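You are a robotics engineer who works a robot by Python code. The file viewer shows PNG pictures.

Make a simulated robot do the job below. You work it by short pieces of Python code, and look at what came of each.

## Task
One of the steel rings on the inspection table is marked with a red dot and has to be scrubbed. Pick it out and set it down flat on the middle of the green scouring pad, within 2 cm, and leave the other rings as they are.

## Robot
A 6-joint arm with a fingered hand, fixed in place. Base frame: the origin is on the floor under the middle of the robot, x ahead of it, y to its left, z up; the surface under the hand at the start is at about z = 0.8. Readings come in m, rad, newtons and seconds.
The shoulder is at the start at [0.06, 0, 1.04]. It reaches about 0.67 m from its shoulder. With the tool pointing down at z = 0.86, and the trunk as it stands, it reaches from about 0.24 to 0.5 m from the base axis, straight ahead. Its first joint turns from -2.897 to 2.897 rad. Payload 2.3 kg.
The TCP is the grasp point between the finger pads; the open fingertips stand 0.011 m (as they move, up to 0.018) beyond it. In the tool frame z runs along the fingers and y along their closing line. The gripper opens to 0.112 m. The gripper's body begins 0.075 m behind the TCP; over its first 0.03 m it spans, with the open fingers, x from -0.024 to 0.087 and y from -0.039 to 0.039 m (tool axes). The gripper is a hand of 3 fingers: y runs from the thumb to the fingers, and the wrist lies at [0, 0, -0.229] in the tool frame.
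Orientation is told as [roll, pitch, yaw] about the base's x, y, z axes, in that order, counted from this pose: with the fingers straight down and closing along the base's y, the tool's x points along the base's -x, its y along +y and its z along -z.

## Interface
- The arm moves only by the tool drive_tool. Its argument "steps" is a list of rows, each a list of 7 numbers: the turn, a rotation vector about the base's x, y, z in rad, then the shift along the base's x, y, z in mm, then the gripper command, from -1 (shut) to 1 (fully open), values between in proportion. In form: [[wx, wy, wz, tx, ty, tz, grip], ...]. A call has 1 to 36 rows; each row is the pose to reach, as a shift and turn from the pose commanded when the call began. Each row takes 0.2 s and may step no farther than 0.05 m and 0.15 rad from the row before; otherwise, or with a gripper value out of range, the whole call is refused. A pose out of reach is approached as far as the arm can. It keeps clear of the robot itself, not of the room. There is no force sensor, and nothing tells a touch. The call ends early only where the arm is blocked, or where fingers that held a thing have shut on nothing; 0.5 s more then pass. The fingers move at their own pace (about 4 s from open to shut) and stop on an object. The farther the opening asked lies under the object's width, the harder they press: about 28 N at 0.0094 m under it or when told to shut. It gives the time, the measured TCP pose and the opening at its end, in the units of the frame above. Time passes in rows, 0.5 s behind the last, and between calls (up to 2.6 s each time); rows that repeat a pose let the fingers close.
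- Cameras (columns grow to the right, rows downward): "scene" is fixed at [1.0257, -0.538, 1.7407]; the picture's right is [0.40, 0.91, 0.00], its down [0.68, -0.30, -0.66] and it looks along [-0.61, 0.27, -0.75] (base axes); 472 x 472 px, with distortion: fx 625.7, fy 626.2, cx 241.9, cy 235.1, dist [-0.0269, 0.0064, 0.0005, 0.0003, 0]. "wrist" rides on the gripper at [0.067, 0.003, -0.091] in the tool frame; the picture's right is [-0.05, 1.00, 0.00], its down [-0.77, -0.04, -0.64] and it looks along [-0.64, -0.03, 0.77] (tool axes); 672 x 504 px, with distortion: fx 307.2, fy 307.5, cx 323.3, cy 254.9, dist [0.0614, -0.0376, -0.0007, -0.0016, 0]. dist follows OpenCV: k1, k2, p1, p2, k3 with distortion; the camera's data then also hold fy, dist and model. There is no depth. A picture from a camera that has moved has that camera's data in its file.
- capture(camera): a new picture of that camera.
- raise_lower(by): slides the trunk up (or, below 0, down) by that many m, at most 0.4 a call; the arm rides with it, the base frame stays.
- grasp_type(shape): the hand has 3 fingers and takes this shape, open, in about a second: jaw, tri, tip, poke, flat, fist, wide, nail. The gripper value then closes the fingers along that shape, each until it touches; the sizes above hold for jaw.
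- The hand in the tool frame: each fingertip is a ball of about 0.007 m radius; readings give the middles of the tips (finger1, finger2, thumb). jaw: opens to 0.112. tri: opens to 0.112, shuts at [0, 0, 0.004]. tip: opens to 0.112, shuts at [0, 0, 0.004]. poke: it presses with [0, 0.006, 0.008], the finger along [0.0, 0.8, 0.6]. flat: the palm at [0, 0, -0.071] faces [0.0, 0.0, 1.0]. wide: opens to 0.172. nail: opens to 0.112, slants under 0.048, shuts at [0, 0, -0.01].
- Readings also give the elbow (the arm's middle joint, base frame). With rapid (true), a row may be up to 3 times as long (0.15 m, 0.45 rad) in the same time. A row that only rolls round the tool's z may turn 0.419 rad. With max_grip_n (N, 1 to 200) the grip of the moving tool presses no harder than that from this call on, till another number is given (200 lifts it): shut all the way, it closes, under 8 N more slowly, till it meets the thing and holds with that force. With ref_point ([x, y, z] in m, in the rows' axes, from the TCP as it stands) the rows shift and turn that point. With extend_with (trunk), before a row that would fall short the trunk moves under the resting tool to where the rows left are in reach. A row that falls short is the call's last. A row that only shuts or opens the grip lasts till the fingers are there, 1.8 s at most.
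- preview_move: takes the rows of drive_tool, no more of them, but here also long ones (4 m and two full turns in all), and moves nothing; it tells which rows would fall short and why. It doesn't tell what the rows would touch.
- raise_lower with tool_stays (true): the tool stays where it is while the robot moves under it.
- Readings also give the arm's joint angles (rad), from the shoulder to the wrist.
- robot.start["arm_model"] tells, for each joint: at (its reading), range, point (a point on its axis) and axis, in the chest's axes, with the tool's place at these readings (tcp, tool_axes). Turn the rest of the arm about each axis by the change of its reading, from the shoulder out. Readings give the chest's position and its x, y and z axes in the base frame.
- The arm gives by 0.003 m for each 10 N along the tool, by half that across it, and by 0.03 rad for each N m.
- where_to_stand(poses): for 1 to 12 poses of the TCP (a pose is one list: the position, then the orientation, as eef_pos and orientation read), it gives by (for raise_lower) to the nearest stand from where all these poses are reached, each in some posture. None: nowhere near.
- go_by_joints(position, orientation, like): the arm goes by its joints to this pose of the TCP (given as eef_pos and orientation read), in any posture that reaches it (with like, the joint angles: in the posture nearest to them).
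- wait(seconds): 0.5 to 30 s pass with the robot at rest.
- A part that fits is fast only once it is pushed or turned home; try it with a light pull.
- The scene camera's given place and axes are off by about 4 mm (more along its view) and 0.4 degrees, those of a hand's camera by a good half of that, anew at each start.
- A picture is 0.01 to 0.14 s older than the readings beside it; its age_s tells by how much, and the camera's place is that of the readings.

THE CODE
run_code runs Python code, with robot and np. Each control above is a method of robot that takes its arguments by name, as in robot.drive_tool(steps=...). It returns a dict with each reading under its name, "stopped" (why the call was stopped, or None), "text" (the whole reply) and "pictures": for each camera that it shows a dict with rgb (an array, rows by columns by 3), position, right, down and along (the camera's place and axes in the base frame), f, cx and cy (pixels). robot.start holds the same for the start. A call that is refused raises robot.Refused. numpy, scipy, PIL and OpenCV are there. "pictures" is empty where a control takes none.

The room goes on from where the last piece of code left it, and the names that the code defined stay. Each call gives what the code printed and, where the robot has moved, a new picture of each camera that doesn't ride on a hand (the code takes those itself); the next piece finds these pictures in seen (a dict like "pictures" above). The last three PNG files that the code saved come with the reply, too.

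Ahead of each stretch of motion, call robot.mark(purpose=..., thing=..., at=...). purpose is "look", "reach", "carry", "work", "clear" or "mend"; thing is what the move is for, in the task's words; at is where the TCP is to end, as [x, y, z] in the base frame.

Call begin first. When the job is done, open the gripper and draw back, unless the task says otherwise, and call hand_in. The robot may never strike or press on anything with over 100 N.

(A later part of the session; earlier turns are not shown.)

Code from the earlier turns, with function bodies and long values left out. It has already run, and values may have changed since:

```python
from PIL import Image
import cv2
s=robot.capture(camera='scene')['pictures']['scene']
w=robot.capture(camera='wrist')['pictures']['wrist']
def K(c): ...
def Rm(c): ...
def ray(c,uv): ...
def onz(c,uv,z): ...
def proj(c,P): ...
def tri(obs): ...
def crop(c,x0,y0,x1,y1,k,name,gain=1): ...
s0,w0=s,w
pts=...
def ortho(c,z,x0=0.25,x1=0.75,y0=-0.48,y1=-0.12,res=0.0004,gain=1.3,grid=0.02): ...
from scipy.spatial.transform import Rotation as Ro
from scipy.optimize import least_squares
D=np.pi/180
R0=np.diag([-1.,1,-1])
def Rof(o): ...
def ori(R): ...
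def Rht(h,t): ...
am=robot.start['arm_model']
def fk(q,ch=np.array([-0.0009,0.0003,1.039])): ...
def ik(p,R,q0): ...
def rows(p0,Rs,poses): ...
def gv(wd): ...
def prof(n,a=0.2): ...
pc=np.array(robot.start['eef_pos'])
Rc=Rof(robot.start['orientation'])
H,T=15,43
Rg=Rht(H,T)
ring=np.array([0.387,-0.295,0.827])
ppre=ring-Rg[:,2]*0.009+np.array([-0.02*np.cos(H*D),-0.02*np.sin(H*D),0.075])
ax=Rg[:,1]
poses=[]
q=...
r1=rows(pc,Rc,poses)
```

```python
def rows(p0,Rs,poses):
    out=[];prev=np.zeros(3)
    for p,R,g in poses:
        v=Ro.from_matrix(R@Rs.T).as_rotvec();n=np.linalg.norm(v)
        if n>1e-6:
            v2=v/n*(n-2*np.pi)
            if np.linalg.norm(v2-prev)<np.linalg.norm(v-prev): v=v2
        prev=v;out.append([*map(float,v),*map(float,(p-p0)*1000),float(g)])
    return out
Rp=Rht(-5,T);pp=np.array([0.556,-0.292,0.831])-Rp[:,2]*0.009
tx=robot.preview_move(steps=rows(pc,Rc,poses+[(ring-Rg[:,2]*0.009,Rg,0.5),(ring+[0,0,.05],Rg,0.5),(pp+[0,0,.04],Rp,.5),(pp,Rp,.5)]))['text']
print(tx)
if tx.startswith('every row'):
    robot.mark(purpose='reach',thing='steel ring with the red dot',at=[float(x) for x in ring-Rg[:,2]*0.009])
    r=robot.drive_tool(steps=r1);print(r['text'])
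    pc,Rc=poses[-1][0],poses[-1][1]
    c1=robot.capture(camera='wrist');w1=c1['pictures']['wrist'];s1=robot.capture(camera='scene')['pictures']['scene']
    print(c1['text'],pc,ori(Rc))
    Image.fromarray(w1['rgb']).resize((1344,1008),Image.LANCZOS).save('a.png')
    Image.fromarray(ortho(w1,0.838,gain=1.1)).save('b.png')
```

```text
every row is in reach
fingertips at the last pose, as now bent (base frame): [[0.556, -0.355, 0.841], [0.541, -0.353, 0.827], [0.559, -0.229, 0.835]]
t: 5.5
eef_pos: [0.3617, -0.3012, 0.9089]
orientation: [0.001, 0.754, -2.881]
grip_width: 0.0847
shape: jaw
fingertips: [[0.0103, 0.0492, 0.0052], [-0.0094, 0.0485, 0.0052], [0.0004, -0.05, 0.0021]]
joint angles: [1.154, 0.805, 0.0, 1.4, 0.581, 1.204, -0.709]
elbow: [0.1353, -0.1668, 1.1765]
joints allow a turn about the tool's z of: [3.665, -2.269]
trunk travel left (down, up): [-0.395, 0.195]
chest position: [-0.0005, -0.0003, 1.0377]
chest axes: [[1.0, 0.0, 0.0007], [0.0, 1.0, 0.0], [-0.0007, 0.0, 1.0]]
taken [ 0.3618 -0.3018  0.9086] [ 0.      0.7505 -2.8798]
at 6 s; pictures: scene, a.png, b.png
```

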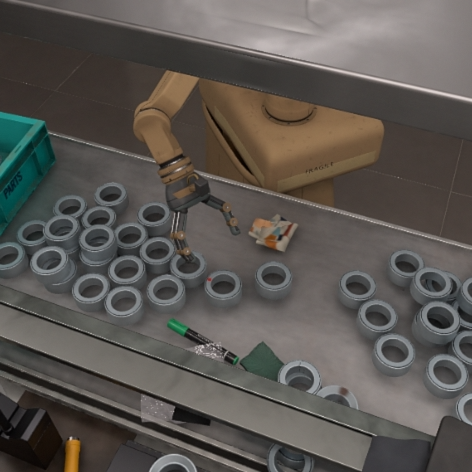

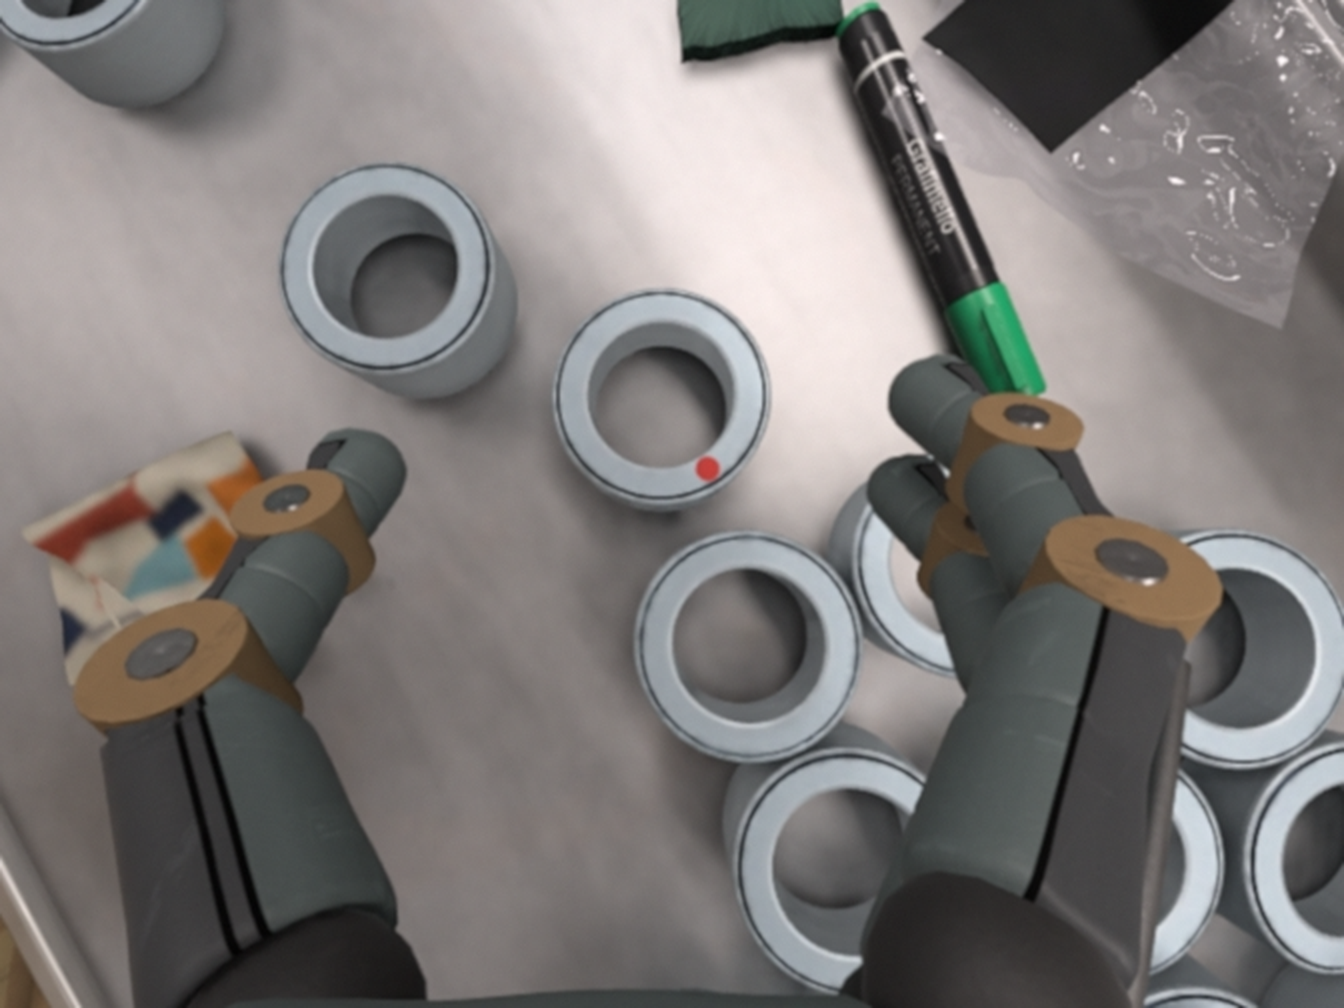

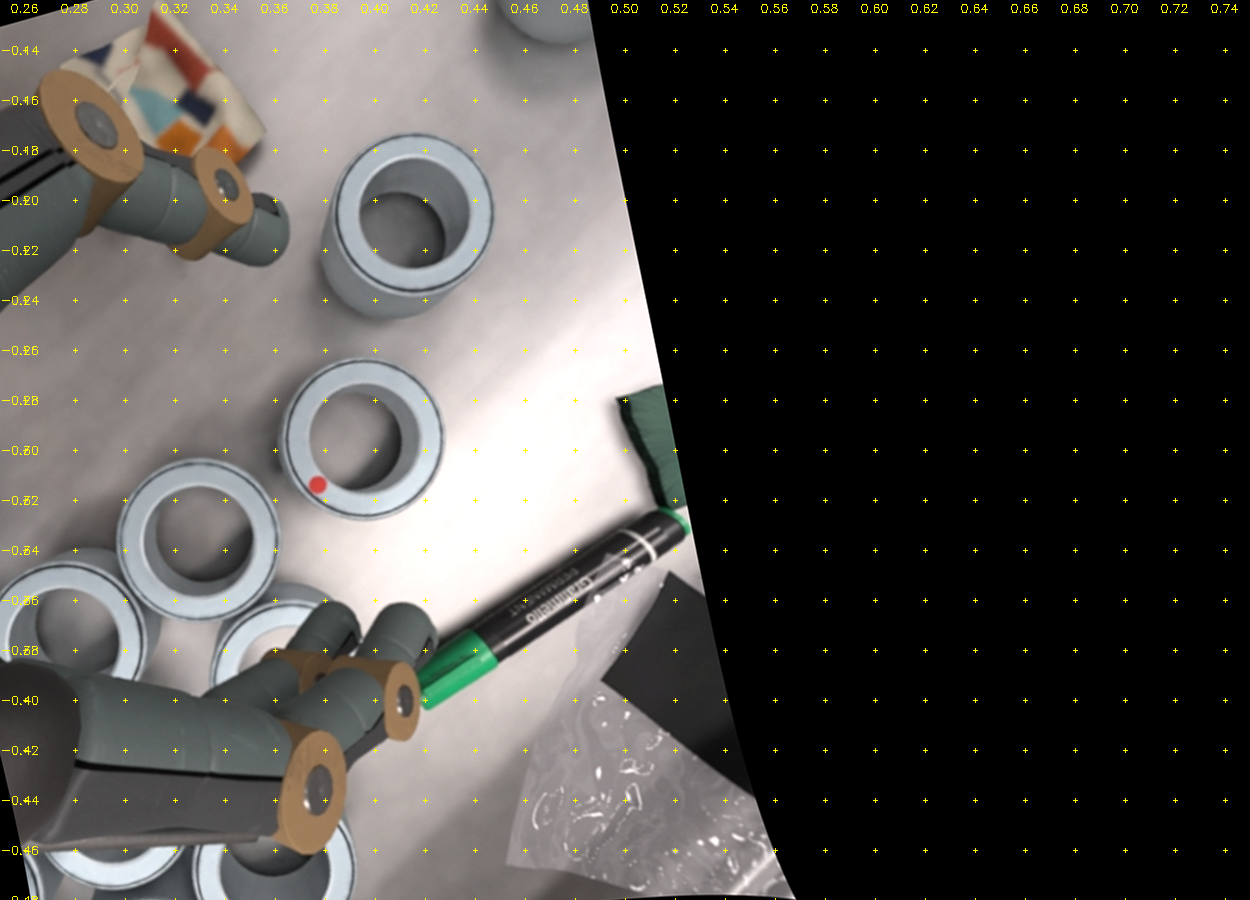

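```python
from scipy.ndimage import map_coordinates,gaussian_filter
def edgepts(c,cen,z,r0,dr=0.005,sign=1,n=72,a0=0,a1=360):
    g=gaussian_filter(c['rgb'].astype(float).mean(2),0.5)
    cen=np.array(cen,float)
    for it in range(3):
        out=[];P=[]
        for a in np.linspace(a0*D,a1*D,n,endpoint=False):
            rr=np.linspace(r0-dr,r0+dr,101)
            X=np.c_[cen[0]+rr*np.cos(a),cen[1]+rr*np.sin(a),np.full(101,z)]
            uv=proj(c,X);v=map_coordinates(g,[uv[:,1],uv[:,0]],order=3,prefilter=False)
            k=np.argmax(sign*np.gradient(v));out.append(uv[k]);P.append(X[k,:2])
        P=np.array(P)
        f=least_squares(lambda x:np.linalg.norm(P-x[:2],axis=1)-x[2],[*cen,r0],loss='cauchy',f_scale=0.0003)
        cen=f.x[:2];r0=f.x[2];dr=0.003
    return f.x,np.median(abs(f.fun)),proj(c,[*cen,z])[0]
init={'R':[(0.387,-0.294),(0.386,-0.297),(0.3955,-0.295)],'N3':[(0.407,-0.202),(0.407,-0.207),(0.416,-0.205)],'N1':[(0.319,-0.336),(0.320,-0.339),(0.329,-0.336)]}
obs={}
for k,v in init.items():
    obs[k]=[]
    for i,(c,ce) in enumerate(zip((s0,w0,w1),v)):
        x,e,uv=edgepts(c,ce,0.838,0.022);print(k,i,x,round(e,5),uv);obs[k].append((i,uv))
im=w1['rgb'].astype(int); m=(im[...,0]-im[...,1]>50)&(im[...,0]-im[...,2]>50)&(abs(im[...,1]-im[...,2])<20)
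n,l,st,ce=cv2.connectedComponentsWithStats(m.astype(np.uint8)); print(st[1:],ce[1:])
cams=[s0,w0,w1]
for k,v in obs.items():
    print(k,tri([(cams[i],uv) for i,uv in v]),tri([(cams[i],uv) for i,uv in v[1:]]))
print({k:v for k,v in w1.items() if k!='rgb'})
crop(w1,320,0,460,60,9,'a.png')
im=cv2.resize(w1['rgb'],None,fx=2,fy=2,interpolation=cv2.INTER_CUBIC)
Rn=Rof(r['orientation'])
for t in r['fingertips']:
    P=np.array(r['eef_pos'])+Rn@np.array(t);uv=proj(w1,P)[0];d=(P-w1['position'])/np.linalg.norm(P-w1['position'])
    e1=np.cross(d,[1,0,0]);e1/=np.linalg.norm(e1);e2=np.cross(d,e1)
    for a in np.linspace(0,6.28,40):
        u=proj(w1,P+0.007*(np.cos(a)*e1+np.sin(a)*e2))[0];cv2.circle(im,tuple(int(x*2+1) for x in u),1,(255,255,0),-1)
Image.fromarray(im).save('b.png')
```

```text
R 0 [ 0.3874 -0.2937  0.0223] 0.00012 [222.7369 283.7646]
R 1 [ 0.3861 -0.2969  0.0217] 0.00012 [261.7507 295.4926]
R 2 [ 0.3957 -0.2953  0.022 ] 6e-05 [329.9459 196.8756]
N3 0 [ 0.4063 -0.2017  0.0223] 0.00012 [273.2352 275.0072]
N3 1 [ 0.4077 -0.2074  0.0218] 0.00011 [338.6514 305.2448]
N3 2 [ 0.4156 -0.2052  0.0221] 6e-05 [192.4425 132.7939]
N1 0 [ 0.3184 -0.3349  0.0224] 0.00012 [187.8268 263.6977]
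N1 1 [ 0.321  -0.3386  0.0219] 6e-05 [210.3225 253.7219]
N1 2 [ 0.3294 -0.3364  0.0221] 6e-05 [373.7052 321.861 ]
[[348 228  12  13 118]
 [ 20 244  53  36 624]] [[353.5    234.    ]
 [ 46.0689 261.726 ]]
R (array([ 0.3907, -0.2957,  0.839 ]), [array([-0.4,  1.3]), array([1.5, 3.3]), array([-1.2,  7.8])]) (array([ 0.3962, -0.2973,  0.8301]), [array([2.2, 0.9]), array([3.4, 3. ])])
N3 (array([ 0.4106, -0.2058,  0.8402]), [array([-1. ,  1.7]), array([1.4, 3. ]), array([-2.7,  6.4])]) (array([ 0.4153, -0.2055,  0.8339]), [array([1.5, 1.5]), array([3.4, 3.6])])
N1 (array([ 0.3239, -0.3369,  0.8395]), [array([0. , 1.9]), array([2. , 3.1]), array([-0.8, 10. ])]) (array([ 0.3276, -0.3399,  0.8304]), [array([2.5, 0.3]), array([3.5, 2.4])])
{'position': array([ 0.3504, -0.3074,  1.0199]), 'right': array([ 0.223 , -0.9743, -0.0314]), 'down': array([-0.9731, -0.2207, -0.0659]), 'along': array([ 0.0572,  0.0453, -0.9973]), 'f': 307.2, 'cx': 323.3, 'cy': 254.9, 'fy': 307.5, 'dist': array([ 0.0614, -0.0376, -0.0007, -0.0016,  0.    ]), 'model': 'radial', 'age_s': 0.031}
at 6 s; pictures: a.png, b.png
```

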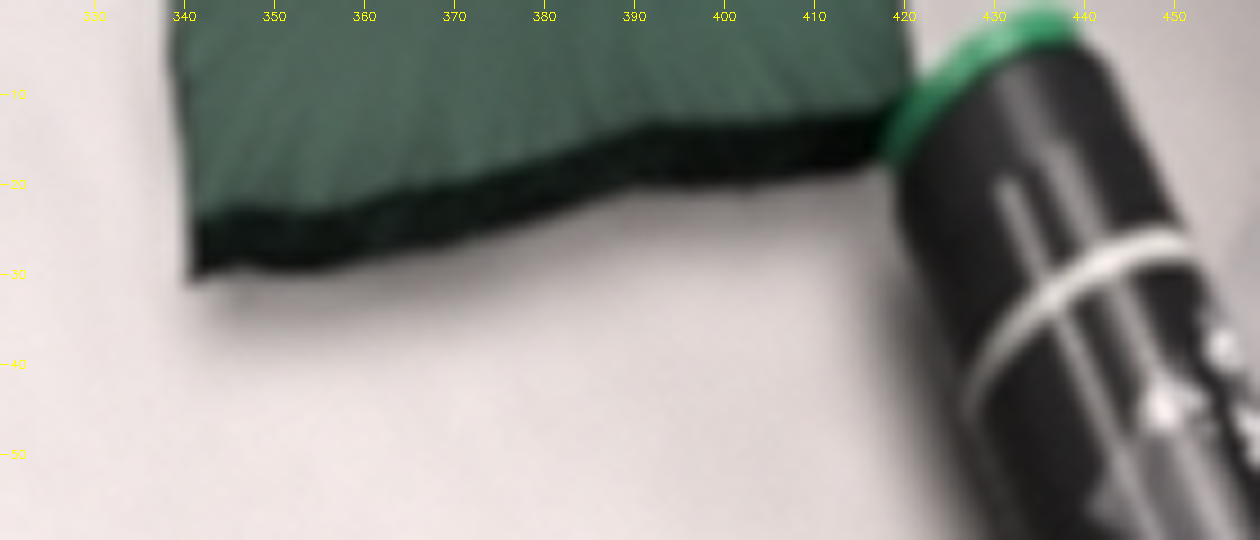

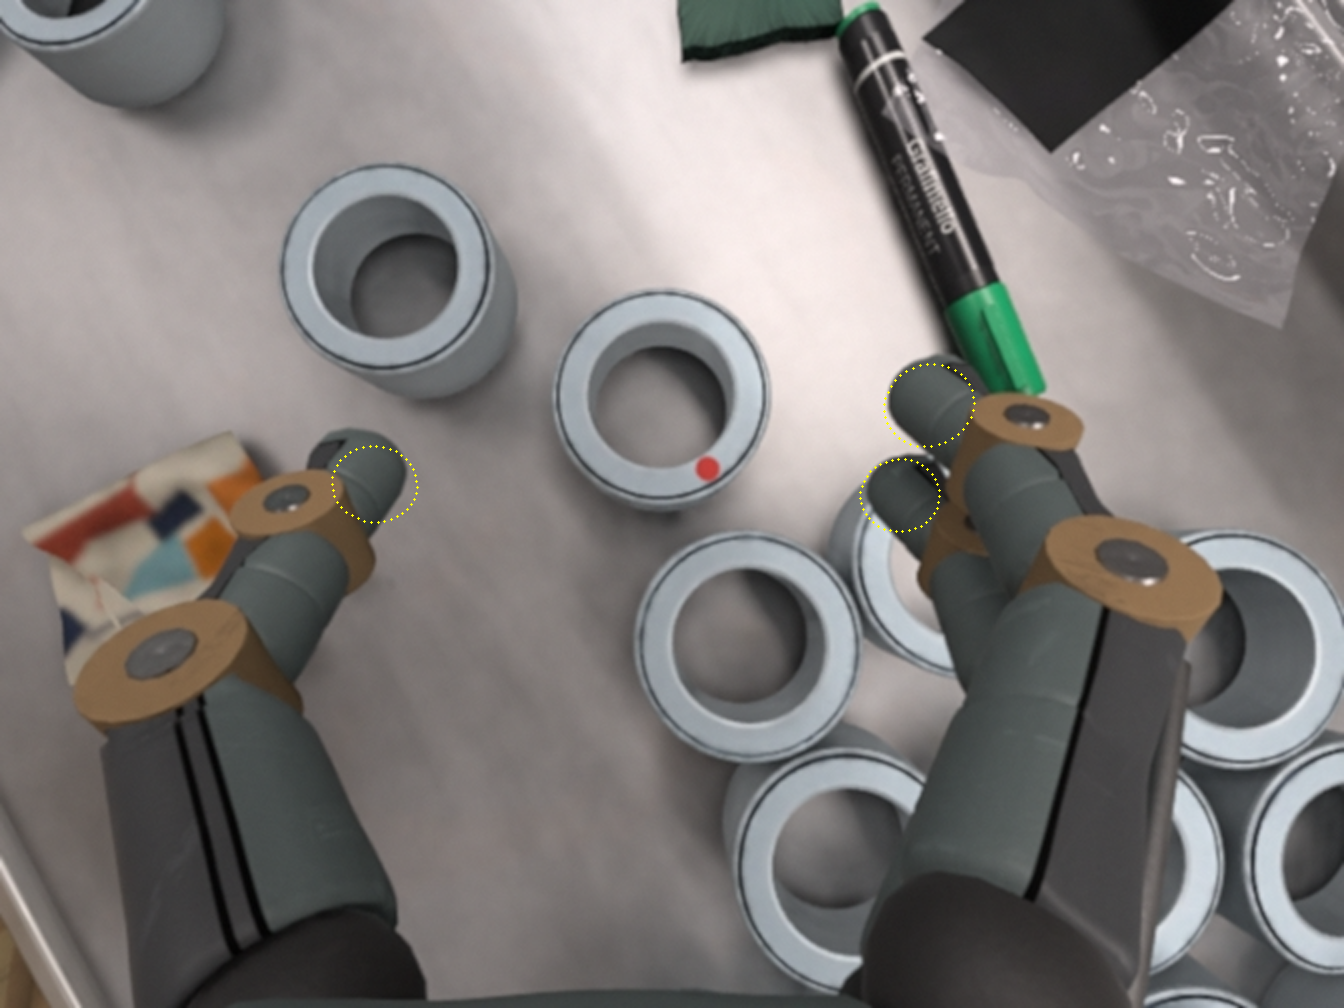

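```python
more={'N2':((166.3,290.8),(170,279),None),'N4':((157.5,250.3),(146,206),(425,437)),'N5':((154.3,213.7),(130,98),None),
'N6':((130.5,235),(74,146),None),'N7':((126.7,268.7),(85,227),None),'N8':((123.3,300.5),None,(619,325)),'N9':((357.5,283.7),(434.5,341.5),None),'N10':((377.5,314.3),(425.7,369.5),None),'N11':((394,349.5),(412.5,394),None)}
O={}
for k,v in init.items():
    O[k]=[(i,)+edgepts(c,ce,0.838,0.022) for i,(c,ce) in enumerate(zip(cams,v))]
for k,v in more.items():
    O[k]=[]
    for i,(c,uv) in enumerate(zip(cams,v)):
        if uv is None: continue
        x,e,u=edgepts(c,onz(c,uv,0.838)[:2],0.838,0.022);print(k,i,x,round(e,5),u)
        if e<0.0004 and abs(x[2]-.022)<.001: O[k].append((i,x,e,u))
extra={'dot':[(0,(209,279)),(1,(242.2,285.2)),(2,(353.5,234))],'padA':[(0,(262.3,340.8)),(1,(291.7,342)),(2,(340.7,23.5))]}
def adj(c,d):
    c=dict(c);R=Rm(c);c['position']=c['position']+R@d[:3];R=R@Ro.from_rotvec(d[3:]).as_matrix();c['right'],c['down'],c['along']=R.T;return c
keys=list(O)
def unpack(x): return [adj(s0,x[:6]),adj(w0,x[6:12]+x[12:18]),adj(w1,x[6:12]+x[18:24])]
def res(x,sp=0.0007,sa=0.003):
    cs=unpack(x);z,rad=x[24:26];out=[]
    for j,k in enumerate(keys):
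        P=np.r_[x[32+2*j:34+2*j],z]
        for i,xx,e,uv in O[k]:
            out+=list((proj(cs[i],P)[0]-uv)/0.25)
            r_=xx[2]*np.linalg.norm(P-cs[i]['position'])/np.linalg.norm(np.r_[xx[:2],0.838]-cams[i]['position'])
            out.append((r_-rad)/0.0004)
    for j,k in enumerate(extra):
        for i,uv in extra[k]: out+=list((proj(cs[i],x[26+3*j:29+3*j])[0]-uv)/0.6)
    out+=list(x[:24]/np.r_[.003,.003,.005,[.005]*3,[.0018]*3,[.003]*3,[sp]*3,[sa]*3,[sp]*3,[sa]*3])
    return np.array(out)
x0=np.r_[np.zeros(24),0.838,0.022,0.37,-0.314,0.838,0.512,-0.275,0.813,np.concatenate([O[k][0][1][:2] for k in keys])]
for sp,sa in ((0.0003,0.001),(0.001,0.004)):
    f=least_squares(res,x0,args=(sp,sa),x_scale=0.001,loss='soft_l1');x=f.x
    sd=np.sqrt(np.diag(np.linalg.inv(f.jac.T@f.jac)))
    print(f.cost,len(f.fun));print(x[:24].reshape(4,6));print('z,rad',x[24:26],sd[24:26],'dot',x[26:29],'padA',x[29:32]);print(x[32:].reshape(-1,2)[:4],sd[32:34])
cs=unpack(x);X=x.copy()
print('outer',edgepts(cs[2],X[32:34],X[24],0.0325,dr=0.002))
for zb in (0.798,0.802,0.806):
    print(zb,[edgepts(cs[0],X[32:34],zb,0.022,dr=.003,a0=110,a1=200,n=20)[0], edgepts(cs[2],X[34:36],zb,0.022,dr=.003,a0=-5,a1=110,n=30)[0]])
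im=cv2.resize(w1['rgb'][60:280,120:410],None,fx=5,fy=5,interpolation=cv2.INTER_CUBIC)
for j in (0,1):
  for z,col in ((X[24],(255,255,0)),(X[24]-0.03,(0,255,0)),(X[24]-0.035,(255,0,0))):
    for rr in (X[25],0.0328):
        a=np.linspace(0,6.28,50)
        for u in proj(cs[2],np.c_[X[32+2*j]+rr*np.cos(a),X[33+2*j]+rr*np.sin(a),np.full(50,z)]): cv2.circle(im,(int((u[0]-120+.5)*5),int((u[1]-60+.5)*5)),1,col,-1)
Image.fromarray(im).save('a.png')
```

```text
N2 0 [ 0.3571 -0.3927  0.0223] 0.00011 [165.207  289.2494]
N2 1 [ 0.3584 -0.3951  0.0217] 0.00027 [168.7392 281.6594]
N4 0 [ 0.2634 -0.3763  0.0223] 0.00012 [157.0368 249.8363]
N4 1 [ 0.2671 -0.3795  0.022 ] 0.00013 [148.7699 209.9818]
N4 2 [ 0.2755 -0.3774  0.0223] 0.00011 [425.9263 435.2206]
N5 0 [ 0.1696 -0.3522  0.0223] 0.00012 [153.3816 213.1281]
N5 1 [ 0.1762 -0.3562  0.0222] 0.00012 [128.1393 100.2151]
N6 0 [ 0.2049 -0.4129  0.0223] 0.00012 [129.2814 234.5068]
N6 1 [ 0.21   -0.4155  0.022 ] 6e-05 [ 73.8516 149.7062]
N7 0 [ 0.2835 -0.4432  0.0223] 0.00011 [126.0699 268.7059]
N7 1 [ 0.2863 -0.445   0.0217] 0.0001 [ 88.3532 229.7019]
N8 0 [ 0.3505 -0.4688  0.0223] 6e-05 [123.1684 300.5109]
N8 2 [ 0.3599 -0.4682  0.0221] 7e-05 [618.1808 323.4382]
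N9 0 [ 0.487  -0.0719  0.0224] 0.00012 [357.5475 284.3641]
N9 1 [ 0.4877 -0.0791  0.0218] 0.00017 [434.9019 342.1586]
N10 0 [ 0.5582 -0.074   0.0224] 0.00012 [377.6285 314.8082]
N10 1 [ 0.5575 -0.0804  0.0217] 0.00012 [425.7102 370.0825]
N11 0 [ 0.6299 -0.0861  0.0224] 6e-05 [394.428 350.135]
N11 1 [ 0.628  -0.0918  0.0216] 0.00027 [411.8559 393.5451]
13.05512909390143 120
[[ 0.0008 -0.0012 -0.0087 -0.01   -0.0008 -0.002 ]
 [ 0.0022  0.002   0.0011  0.0005 -0.0008 -0.0021]
 [ 0.     -0.      0.0001  0.0003 -0.0002 -0.0002]
 [ 0.      0.0001 -0.0001 -0.0002  0.0002  0.    ]]
z,rad [0.833  0.0224] [0.0022 0.0001] dot [ 0.3762 -0.3165  0.8325] padA [ 0.5212 -0.2761  0.8103]
[[ 0.3952 -0.2973]
 [ 0.4154 -0.2053]
 [ 0.3276 -0.3395]
 [ 0.366  -0.3974]] [0.0011 0.0005]
11.75490968410866 120
[[ 0.0001 -0.0013 -0.0026 -0.0093 -0.001  -0.0014]
 [ 0.0019  0.002   0.001  -0.0003 -0.0006 -0.0009]
 [ 0.0002  0.      0.0007  0.0006 -0.0019 -0.0013]
 [ 0.0002  0.0004 -0.0003 -0.0011  0.0007 -0.0003]]
z,rad [0.8342 0.0223] [0.0025 0.0001] dot [ 0.3753 -0.3165  0.8338] padA [ 0.5193 -0.2766  0.8116]
[[ 0.3942 -0.2975]
 [ 0.4143 -0.2061]
 [ 0.3269 -0.3395]
 [ 0.3651 -0.3971]] [0.0015 0.001 ]
outer (array([ 0.3942, -0.2975,  0.032 ]), np.float64(5.674319047379445e-05), array([329.8581, 196.8619]))
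0.798 [array([ 0.3922, -0.2969,  0.029 ]), array([ 0.4159, -0.2035,  0.0186])]
0.802 [array([ 0.3875, -0.295 ,  0.0229]), array([ 0.4159, -0.2039,  0.017 ])]
0.806 [array([ 0.3898, -0.2959,  0.0224]), array([ 0.416 , -0.203 ,  0.0229])]
at 6 s; pictures: a.png
```

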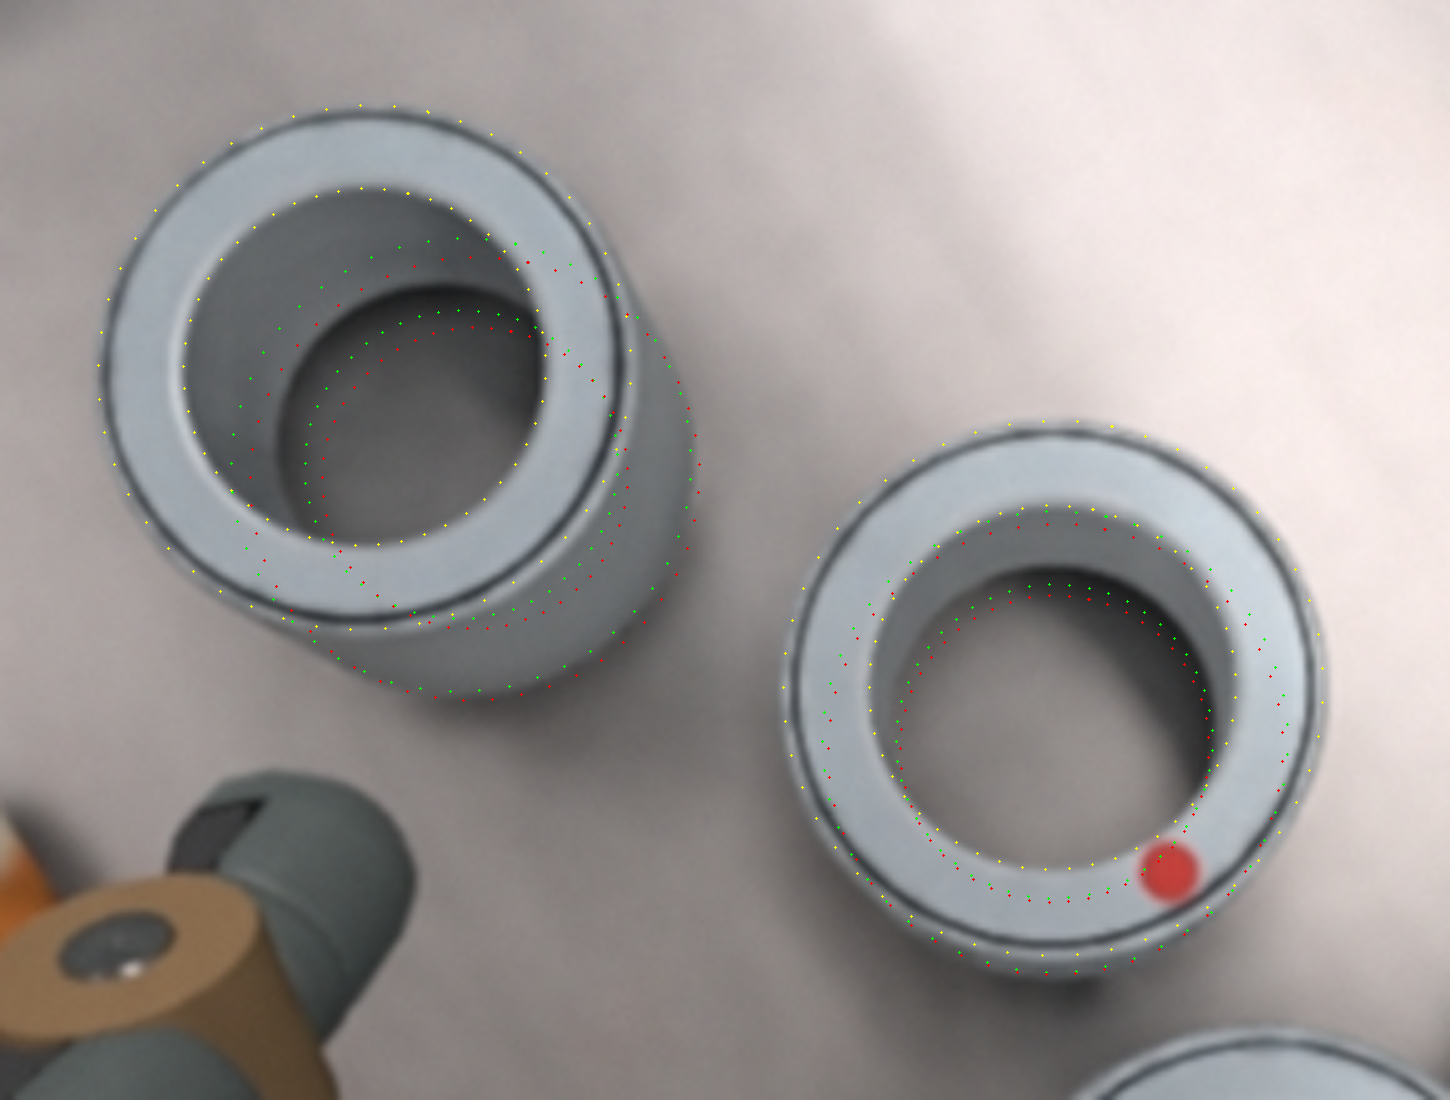

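```python
pn=np.array(r['eef_pos'])
def ontool(c,uv,x,pn=pn,Rn=Rn):
    o=Rn.T@(c['position']-pn);d=Rn.T@ray(c,uv);return o+d*(x-o[0])/d[0]
for uv,xx in (((513,208),.0175),((541,214),.0175),((566,280),.0185),((611,295),.0185),((143,249),.0075),((81,326),.0085)): print(ontool(cs[2],uv,xx))
ring=np.array([0.394,-0.297,0.8215])
others=X[34:].reshape(-1,2)
def chain(wd):
    k=(wd-0.0847)/2;out=[]
    for xx,sg in ((.01,1),(-.01,1),(0,-1)):
        a=np.array([[xx,sg*(.049+k),.005,.007],[xx,sg*(.057+k*.9),-.012,.0095],[xx,sg*(.061+k*.6),-.036,.011],[xx,sg*.03,-.08,.012]])
        for i in range(3):
            for u in np.linspace(0,1,6): out.append(a[i]*(1-u)+a[i+1]*u)
    return np.array(out)
def clear(p,R,wd,cyl):
    ch=chain(wd);P=p+ch[:,:3]@R.T;o=[]
    for cx,cy,zt in cyl:
        dr=np.maximum(np.hypot(P[:,0]-cx,P[:,1]-cy)-.0335,0);dz=np.maximum(P[:,2]-zt,0);o.append((np.hypot(dr,dz)-ch[:,3]).min())
    return np.array(o)
for h in (15,20,25,30):
    R=Rht(h,T);p=ring-R[:,2]*0.0045
    print(h,clear(p,R,0.0847,[(*o,0.834) for o in others[:4]]),ik(p,R,q)[0])
Image.fromarray(ortho(cs[1],0.811,x0=0.46,x1=0.72,y0=-0.40,y1=-0.20,res=0.00022)).save('a.png')
Image.fromarray(ortho(cs[0],0.864,x0=0.05,x1=0.55,y0=-0.62,y1=-0.22)).save('b.png')
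print(tri([(cs[0],(299,378)),(cs[1],(303.5,412.7))]),onz(cs[1],(261,416.5),0.863))
c=[onz(cs[1],p,0.811) for p in [(291.7,342),(261,350.5),(280,377),(306.5,366)]];print(np.array(c),np.mean(c,0))
```

```text
[ 0.0175  0.055  -0.0162]
[ 0.0175  0.0605 -0.0197]
[ 0.0185  0.0515 -0.0453]
[ 0.0185  0.0573 -0.0496]
[ 0.0075 -0.0529 -0.0154]
[ 0.0085 -0.0531 -0.0451]
15 [ 0.0139  0.0101 -0.0038  0.0483] [ 1.0807  1.0657 -0.      1.3082  0.7564  1.0341 -0.7855]
20 [ 0.0174  0.014  -0.0024  0.05  ] [ 1.0871  1.1237  0.      1.1771  0.637   1.1504 -0.7919]
25 [ 0.0212  0.017  -0.0005  0.0518] [ 1.0902  1.1931 -0.      1.0232  0.5218  1.281  -0.8069]
30 [0.0252 0.0207 0.0022 0.0544] [ 1.0902  1.2819  0.      0.8297  0.4045  1.4347 -0.8282]
(array([ 0.6319, -0.267 ,  0.864 ]), [array([ 0.2, -0.1]), array([-0.2, -0.1])]) [ 0.6441 -0.3368  0.863 ]
[[ 0.5203 -0.2777  0.811 ]
 [ 0.5397 -0.3274  0.811 ]
 [ 0.6186 -0.3086  0.811 ]
 [ 0.5869 -0.2609  0.811 ]] [ 0.5664 -0.2937  0.811 ]
at 6 s; pictures: a.png, b.png
```

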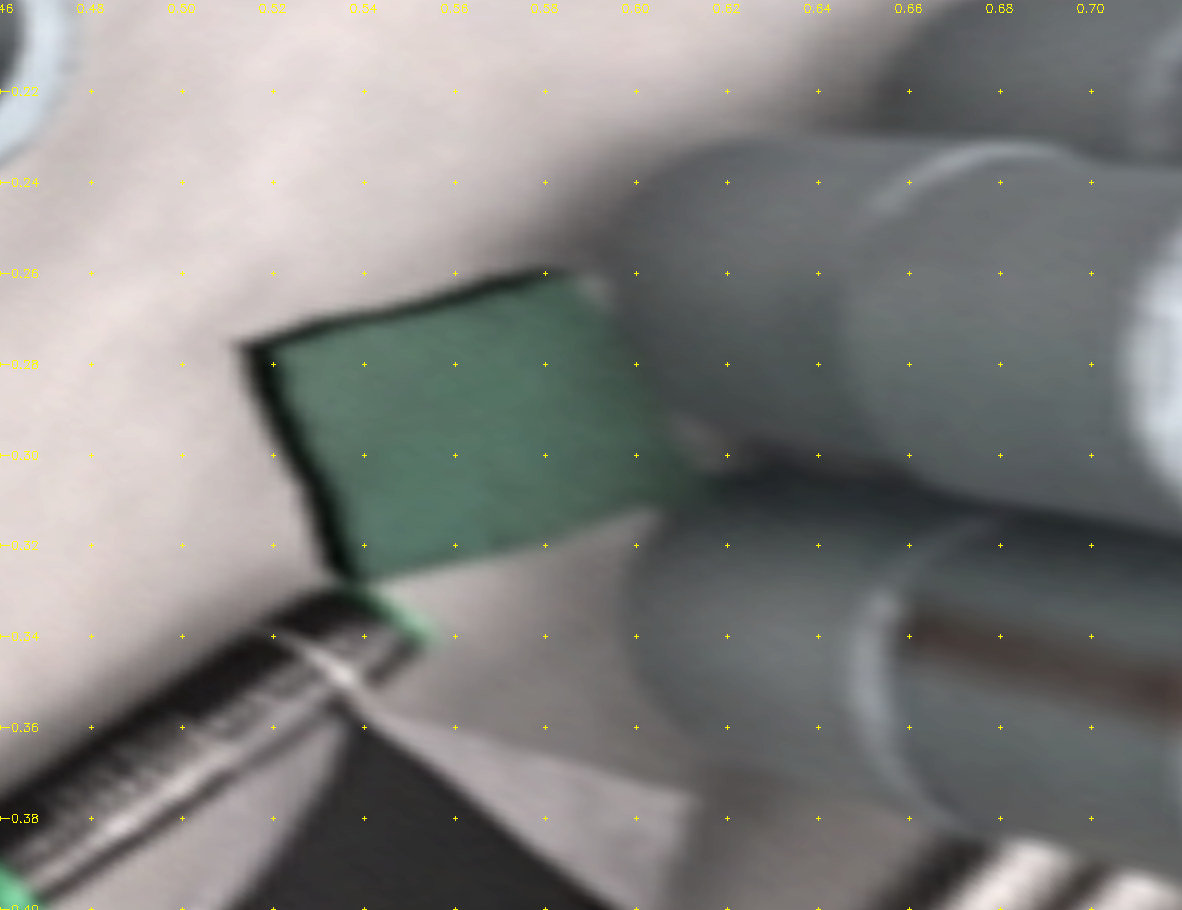

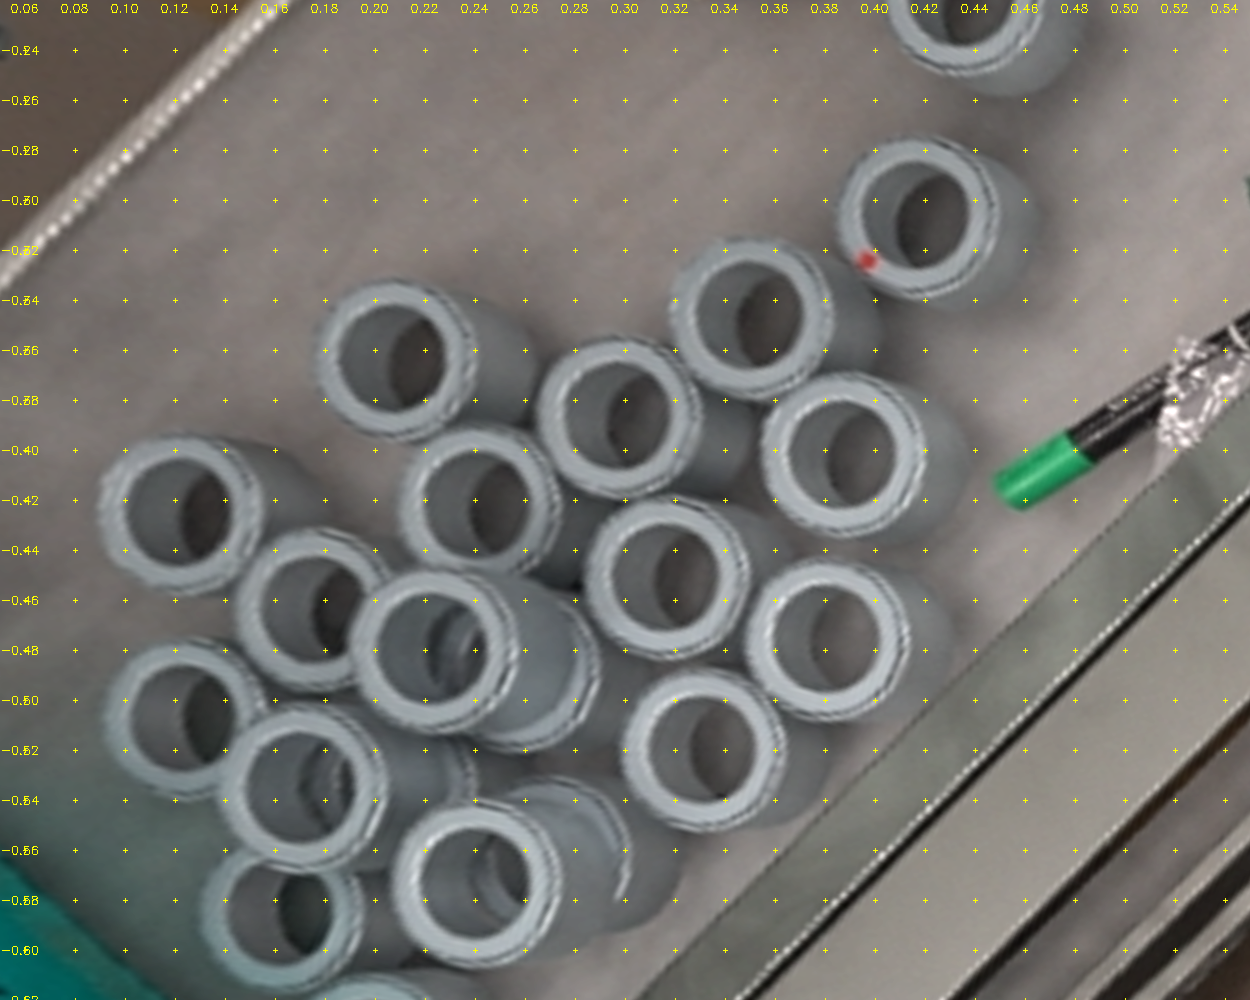

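```python
def chain(wd):
    k=(wd-0.0847)/2;out=[]
    for xx,sg in ((.01,1),(-.01,1),(0,-1)):
        a=np.array([[xx,sg*(.049+k),.005,.007],[xx,sg*(.0545+k*.8),-.016,.0085],[xx,sg*(.052+k*.5),-.045,.0095],[xx,sg*.03,-.08,.012]])
        for i in range(3):
            for u in np.linspace(0,1,6): out.append(a[i]*(1-u)+a[i+1]*u)
    return np.array(out)
pe=tri([(cs[0],(235.5,360)),(cs[1],(257.5,350.5))])[0];print('pen end',pe,onz(cs[2],(419,17),0.811),onz(cs[2],(432,1),0.819))
def penclear(p,R,wd):
    ch=chain(wd);P=p+ch[:,:3]@R.T-np.array([0.539,-0.333,0.811]);a=np.array([np.cos(34*D),np.sin(34*D),0]);t=P@a
    return (np.hypot(np.maximum(t,0),np.maximum(np.linalg.norm(P-np.outer(t,a),axis=1)-0.008,0))-ch[:,3]).min()
for T_ in (43,45,47):
    for h in (20,25):
        R=Rht(h,T_);p=ring-R[:,2]*0.0045
        print(T_,h,clear(p,R,0.081,[(*o,0.834) for o in others[:4]]),ik(p,R,q)[0])
    for h in (-15,-10,-6):
        R=Rht(h,T_);p=np.array([0.562,-0.294,0.8285])-R[:,2]*0.0045
        print('   place',h,ik(p,R,q),round(penclear(p,R,0.067),4),round(penclear(p,R,0.080),4))
```

```text
pen end [ 0.5363 -0.3329  0.8128] [ 0.5349 -0.3283  0.811 ] [ 0.5402 -0.3337  0.819 ]
43 20 [0.0183 0.0141 0.0035 0.05  ] [ 1.0871  1.1237  0.      1.1771  0.637   1.1504 -0.7919]
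43 25 [0.0219 0.0171 0.0046 0.0518] [ 1.0902  1.1931 -0.      1.0232  0.5218  1.281  -0.8069]
   place -15 (array([ 0.6276,  1.3079, -0.    ,  0.7383,  0.4668,  0.5186,  0.6145]), np.float64(7.304100520804281e-13)) -0.0011 -0.003
   place -10 (array([0.6568, 1.3682, 0.    , 0.61  , 0.4651, 0.6545, 0.4819]), np.float64(1.1244804410493729e-08)) 0.0003 -0.0002
   place -6 (array([ 0.6786,  1.4733, -0.    ,  0.3889,  0.3902,  0.8244,  0.4301]), np.float64(1.490607280901239e-08)) 0.0021 0.0023
45 20 [0.0183 0.0124 0.0024 0.047 ] [ 1.1018  1.1379 -0.      1.1775  0.6688  1.1716 -0.8405]
45 25 [0.0219 0.0153 0.0034 0.0489] [ 1.1044  1.2095 -0.      1.0175  0.5485  1.303  -0.8478]
   place -15 (array([ 0.6325,  1.2806, -0.    ,  0.8254,  0.6455,  0.4422,  0.4706]), np.float64(1.0868206510638443e-10)) -0.0014 -0.003
   place -10 (array([0.6631, 1.3312, 0.    , 0.7166, 0.6262, 0.5742, 0.3557]), np.float64(1.0384611256575622e-11)) 0.0002 -0.0002
   place -6 (array([ 0.6859,  1.3977, -0.    ,  0.5751,  0.5659,  0.7055,  0.303 ]), np.float64(1.0530453723160673e-09)) 0.002 0.0021
47 20 [0.0183 0.0105 0.0014 0.0441] [ 1.116   1.1535  0.      1.1756  0.6976  1.1952 -0.8874]
47 25 [0.0219 0.0136 0.0023 0.046 ] [ 1.1182  1.2275 -0.      1.0093  0.5728  1.3272 -0.8872]
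   place -15 (array([ 0.6374,  1.2618, -0.    ,  0.8964,  0.8579,  0.3872,  0.282 ]), np.float64(3.137028076934439e-08)) -0.0016 -0.0031
   place -10 (array([0.6693, 1.3074, 0.    , 0.7973, 0.7992, 0.5186, 0.2058]), np.float64(4.640809557624802e-14)) 0.0001 -0.0001
   place -6 (array([ 0.6931,  1.3628, -0.    ,  0.6782,  0.7221,  0.6398,  0.173 ]), np.float64(2.8919102759121158e-12)) 0.0016 0.002
at 6 s; pictures: none, as the robot has not moved
```

```python
def ss(u): u=min(max(u,0),1); return u*u*(3-2*u)
T=45;Rg=Rht(25,T);pg=np.array([0.394,-0.297,0.8218])-Rg[:,2]*0.0045
poses=[]
for u in prof(10,0.3):
    a=min(1,u/0.65);a=1-(1-a)**2
    p=pc+(pg-pc)*a;p[2]=pc[2]+(pg[2]-pc[2])*u
    poses.append((p,Rht(15+10*a,43+2*a),gv(0.080)))
robot.mark(purpose='reach',thing='steel ring with the red dot',at=[float(x) for x in pg])
r=robot.drive_tool(steps=rows(pc,Rc,poses));print(r['text'])
pc,Rc=pg,Rg;print(pc,ori(Rc))
w2=robot.capture(camera='wrist')['pictures']['wrist'];s2=robot.capture(camera='scene')['pictures']['scene']
Image.fromarray(w2['rgb']).resize((1344,1008),Image.LANCZOS).save('a.png')
crop(s2,150,200,300,330,8,'b.png',1.3)
c2=adj(w2,X[6:12])
print(edgepts(c2,ring[:2],0.834,0.0223),edgepts(c2,X[34:36],0.834,0.0223))
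print([np.array(r['eef_pos'])+Rof(r['orientation'])@np.array(t) for t in r['fingertips']])
```

```text
t: 7.9
eef_pos: [0.3908, -0.3, 0.8318]
orientation: [0.041, 0.791, -2.677]
grip_width: 0.0793
shape: jaw
fingertips: [[0.0103, 0.0456, 0.0037], [-0.0095, 0.0456, 0.0042], [0.0001, -0.0472, 0.0034]]
joint angles: [1.105, 1.201, 0.0, 1.021, 0.564, 1.292, -0.864]
elbow: [0.1598, -0.2014, 1.0913]
joints allow a turn about the tool's z of: [3.84, -2.094]
trunk travel left (down, up): [-0.395, 0.195]
chest position: [-0.0029, 0.0021, 1.0394]
chest axes: [[1.0, 0.0001, 0.0026], [-0.0001, 1.0, -0.0018], [-0.0026, 0.0018, 1.0]]
[ 0.3911 -0.2983  0.825 ] [ 0.      0.7854 -2.7053]
(array([ 0.3951, -0.2965,  0.0194]), np.float64(0.0015762308938986232), array([313.2995, 219.7933])) (array([ 0.4151, -0.2059,  0.0226]), np.float64(5.7781688368471404e-05), array([105.6003,  72.4182]))
[array([ 0.4189, -0.337 ,  0.8378]), array([ 0.4068, -0.3431,  0.8234]), array([ 0.3732, -0.2562,  0.8281])]
at 8 s; pictures: scene, a.png, b.png
```

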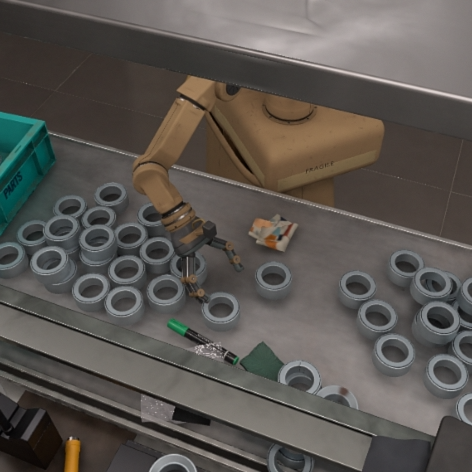

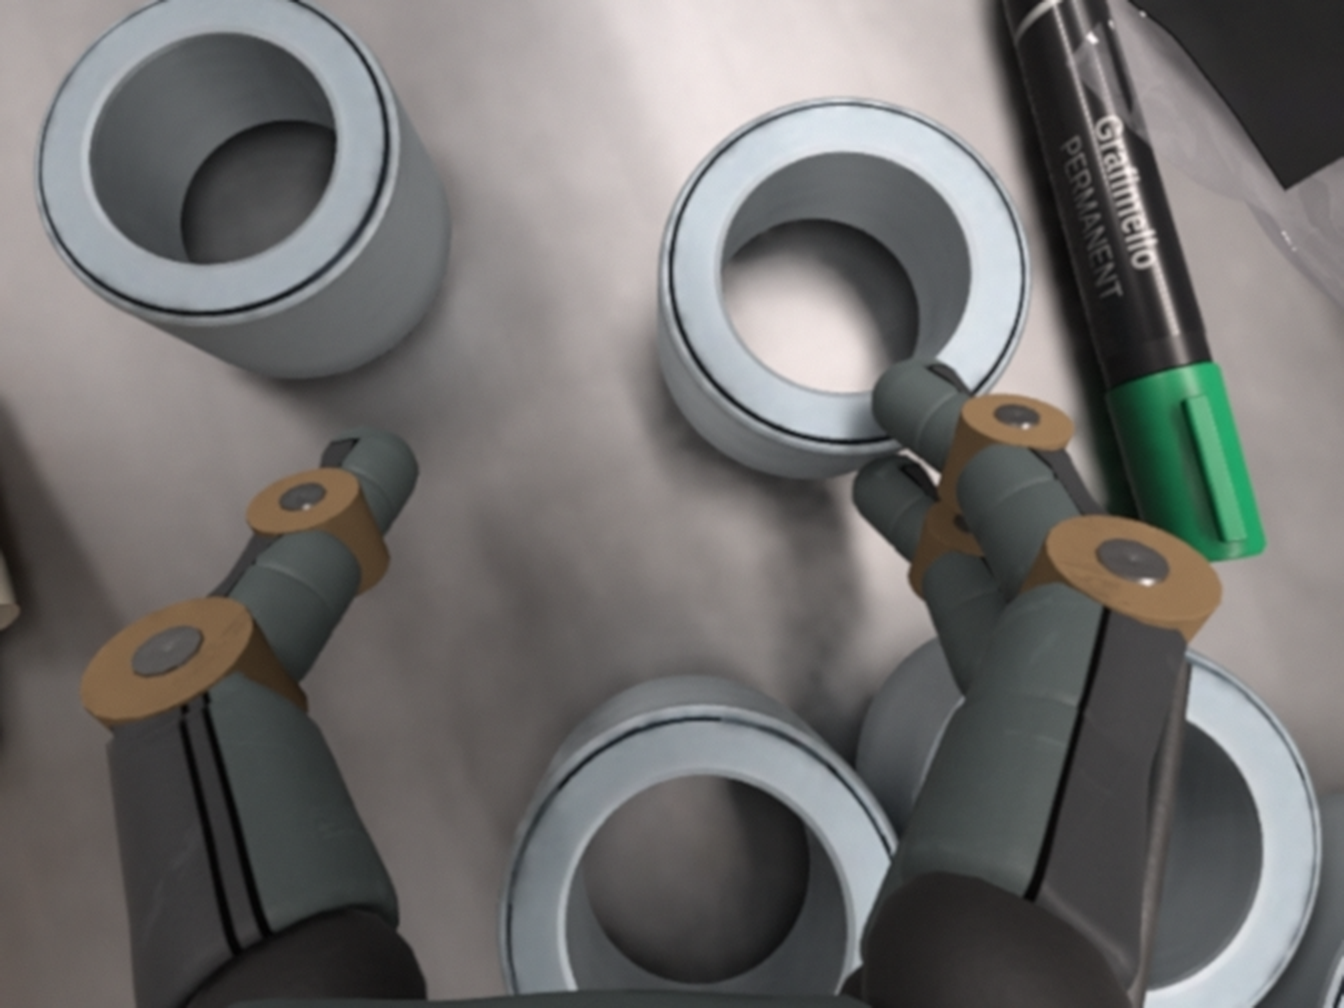

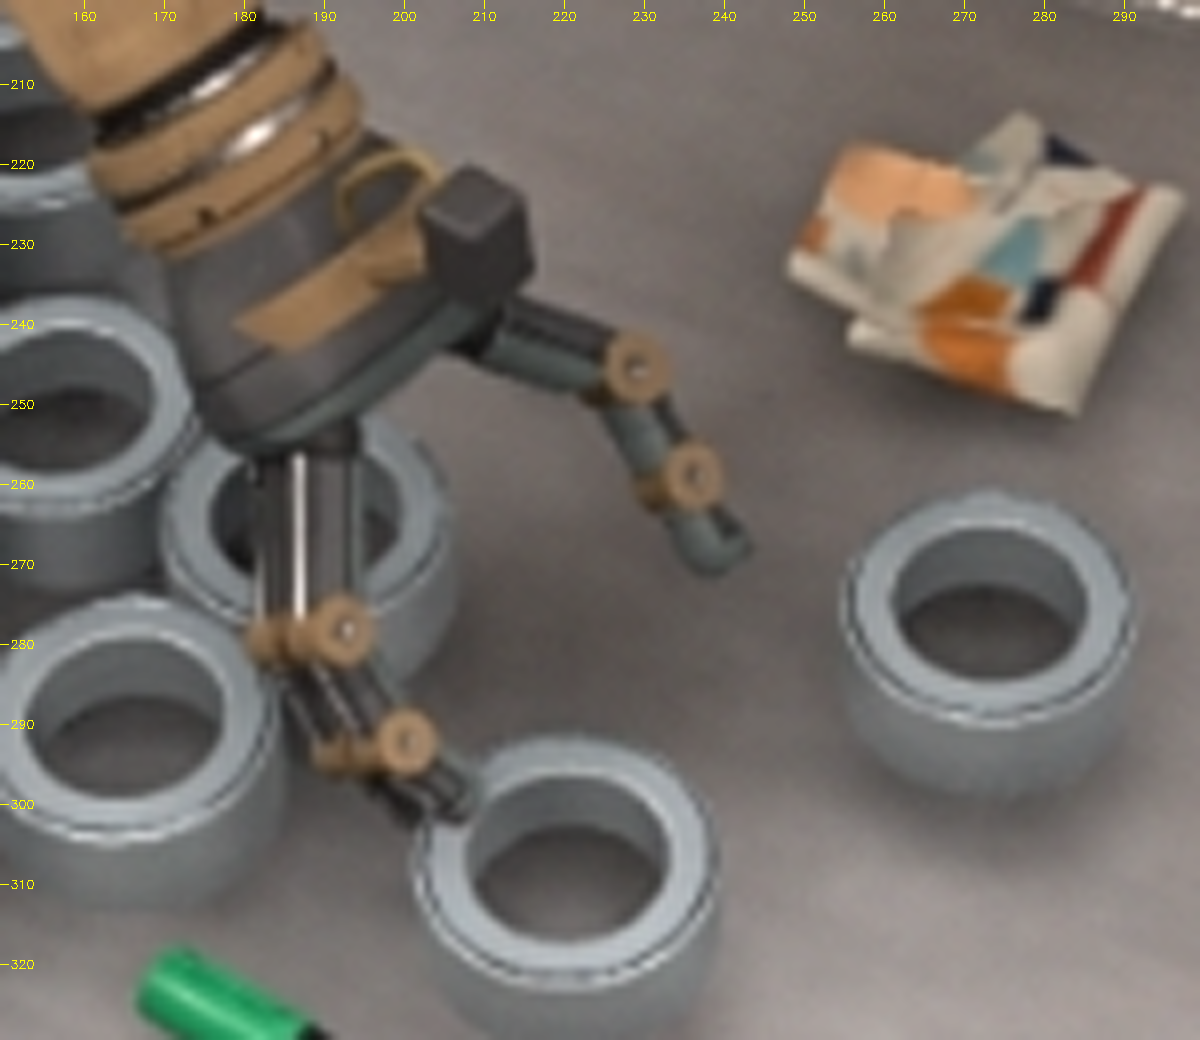

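```python
for z in (0.832,0.834):
    print(edgepts(c2,onz(c2,(423,136),z)[:2],z,0.0223),edgepts(c2,X[34:36],z,0.0223),edgepts(c2,X[36:38],z,0.0223,a0=-70,a1=120))
cs2=adj(s2,X[:6]);e=edgepts(cs2,onz(cs2,(220.5,306.5),.834)[:2],0.834,0.0223);print(e)
e2=edgepts(c2,onz(c2,(423,136),z)[:2],z,0.0223)
print(tri([(cs2,e[2]),(c2,e2[2])]))
Image.fromarray(ortho(c2,0.812,x0=0.28,x1=0.58,y0=-0.46,y1=-0.16,res=0.0003,gain=1.1)).save('a.png')
d=np.abs(s2['rgb'].astype(int)-s0['rgb']).max(2);d1=np.abs(s1['rgb'].astype(int)-s0['rgb']).max(2)
Image.fromarray(np.clip(np.hstack([d1,d])*4,0,255).astype(np.uint8)).resize((1888,944)).save('b.png')
Image.fromarray(s2['rgb']).resize((1416,1416),Image.LANCZOS).save('c.png')
```

```text
(array([ 0.4394, -0.3204,  0.0232]), np.float64(0.0001791988554809918), array([421.2931, 136.217 ])) (array([ 0.4158, -0.2039,  0.023 ]), np.float64(5.8758730316355035e-05), array([105.5938,  72.4155])) (array([ 0.3267, -0.3401,  0.023 ]), np.float64(5.6328522205370546e-05), array([352.4096, 461.3376]))
(array([ 0.4382, -0.3202,  0.0227]), np.float64(0.00017855132000095877), array([421.2588, 136.2176])) (array([ 0.4151, -0.2059,  0.0226]), np.float64(5.7781688368471404e-05), array([105.6003,  72.4182])) (array([ 0.3276, -0.3396,  0.0226]), np.float64(5.830859588055841e-05), array([352.4026, 461.3747]))
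(array([ 0.4398, -0.3209,  0.0223]), np.float64(0.00011919048728728857), array([220.4657, 306.7767]))
(array([ 0.439 , -0.3204,  0.8327]), [array([ 0.1, -0. ]), array([0.2, 0.2])])
at 8 s; pictures: a.png, b.png, c.png
```

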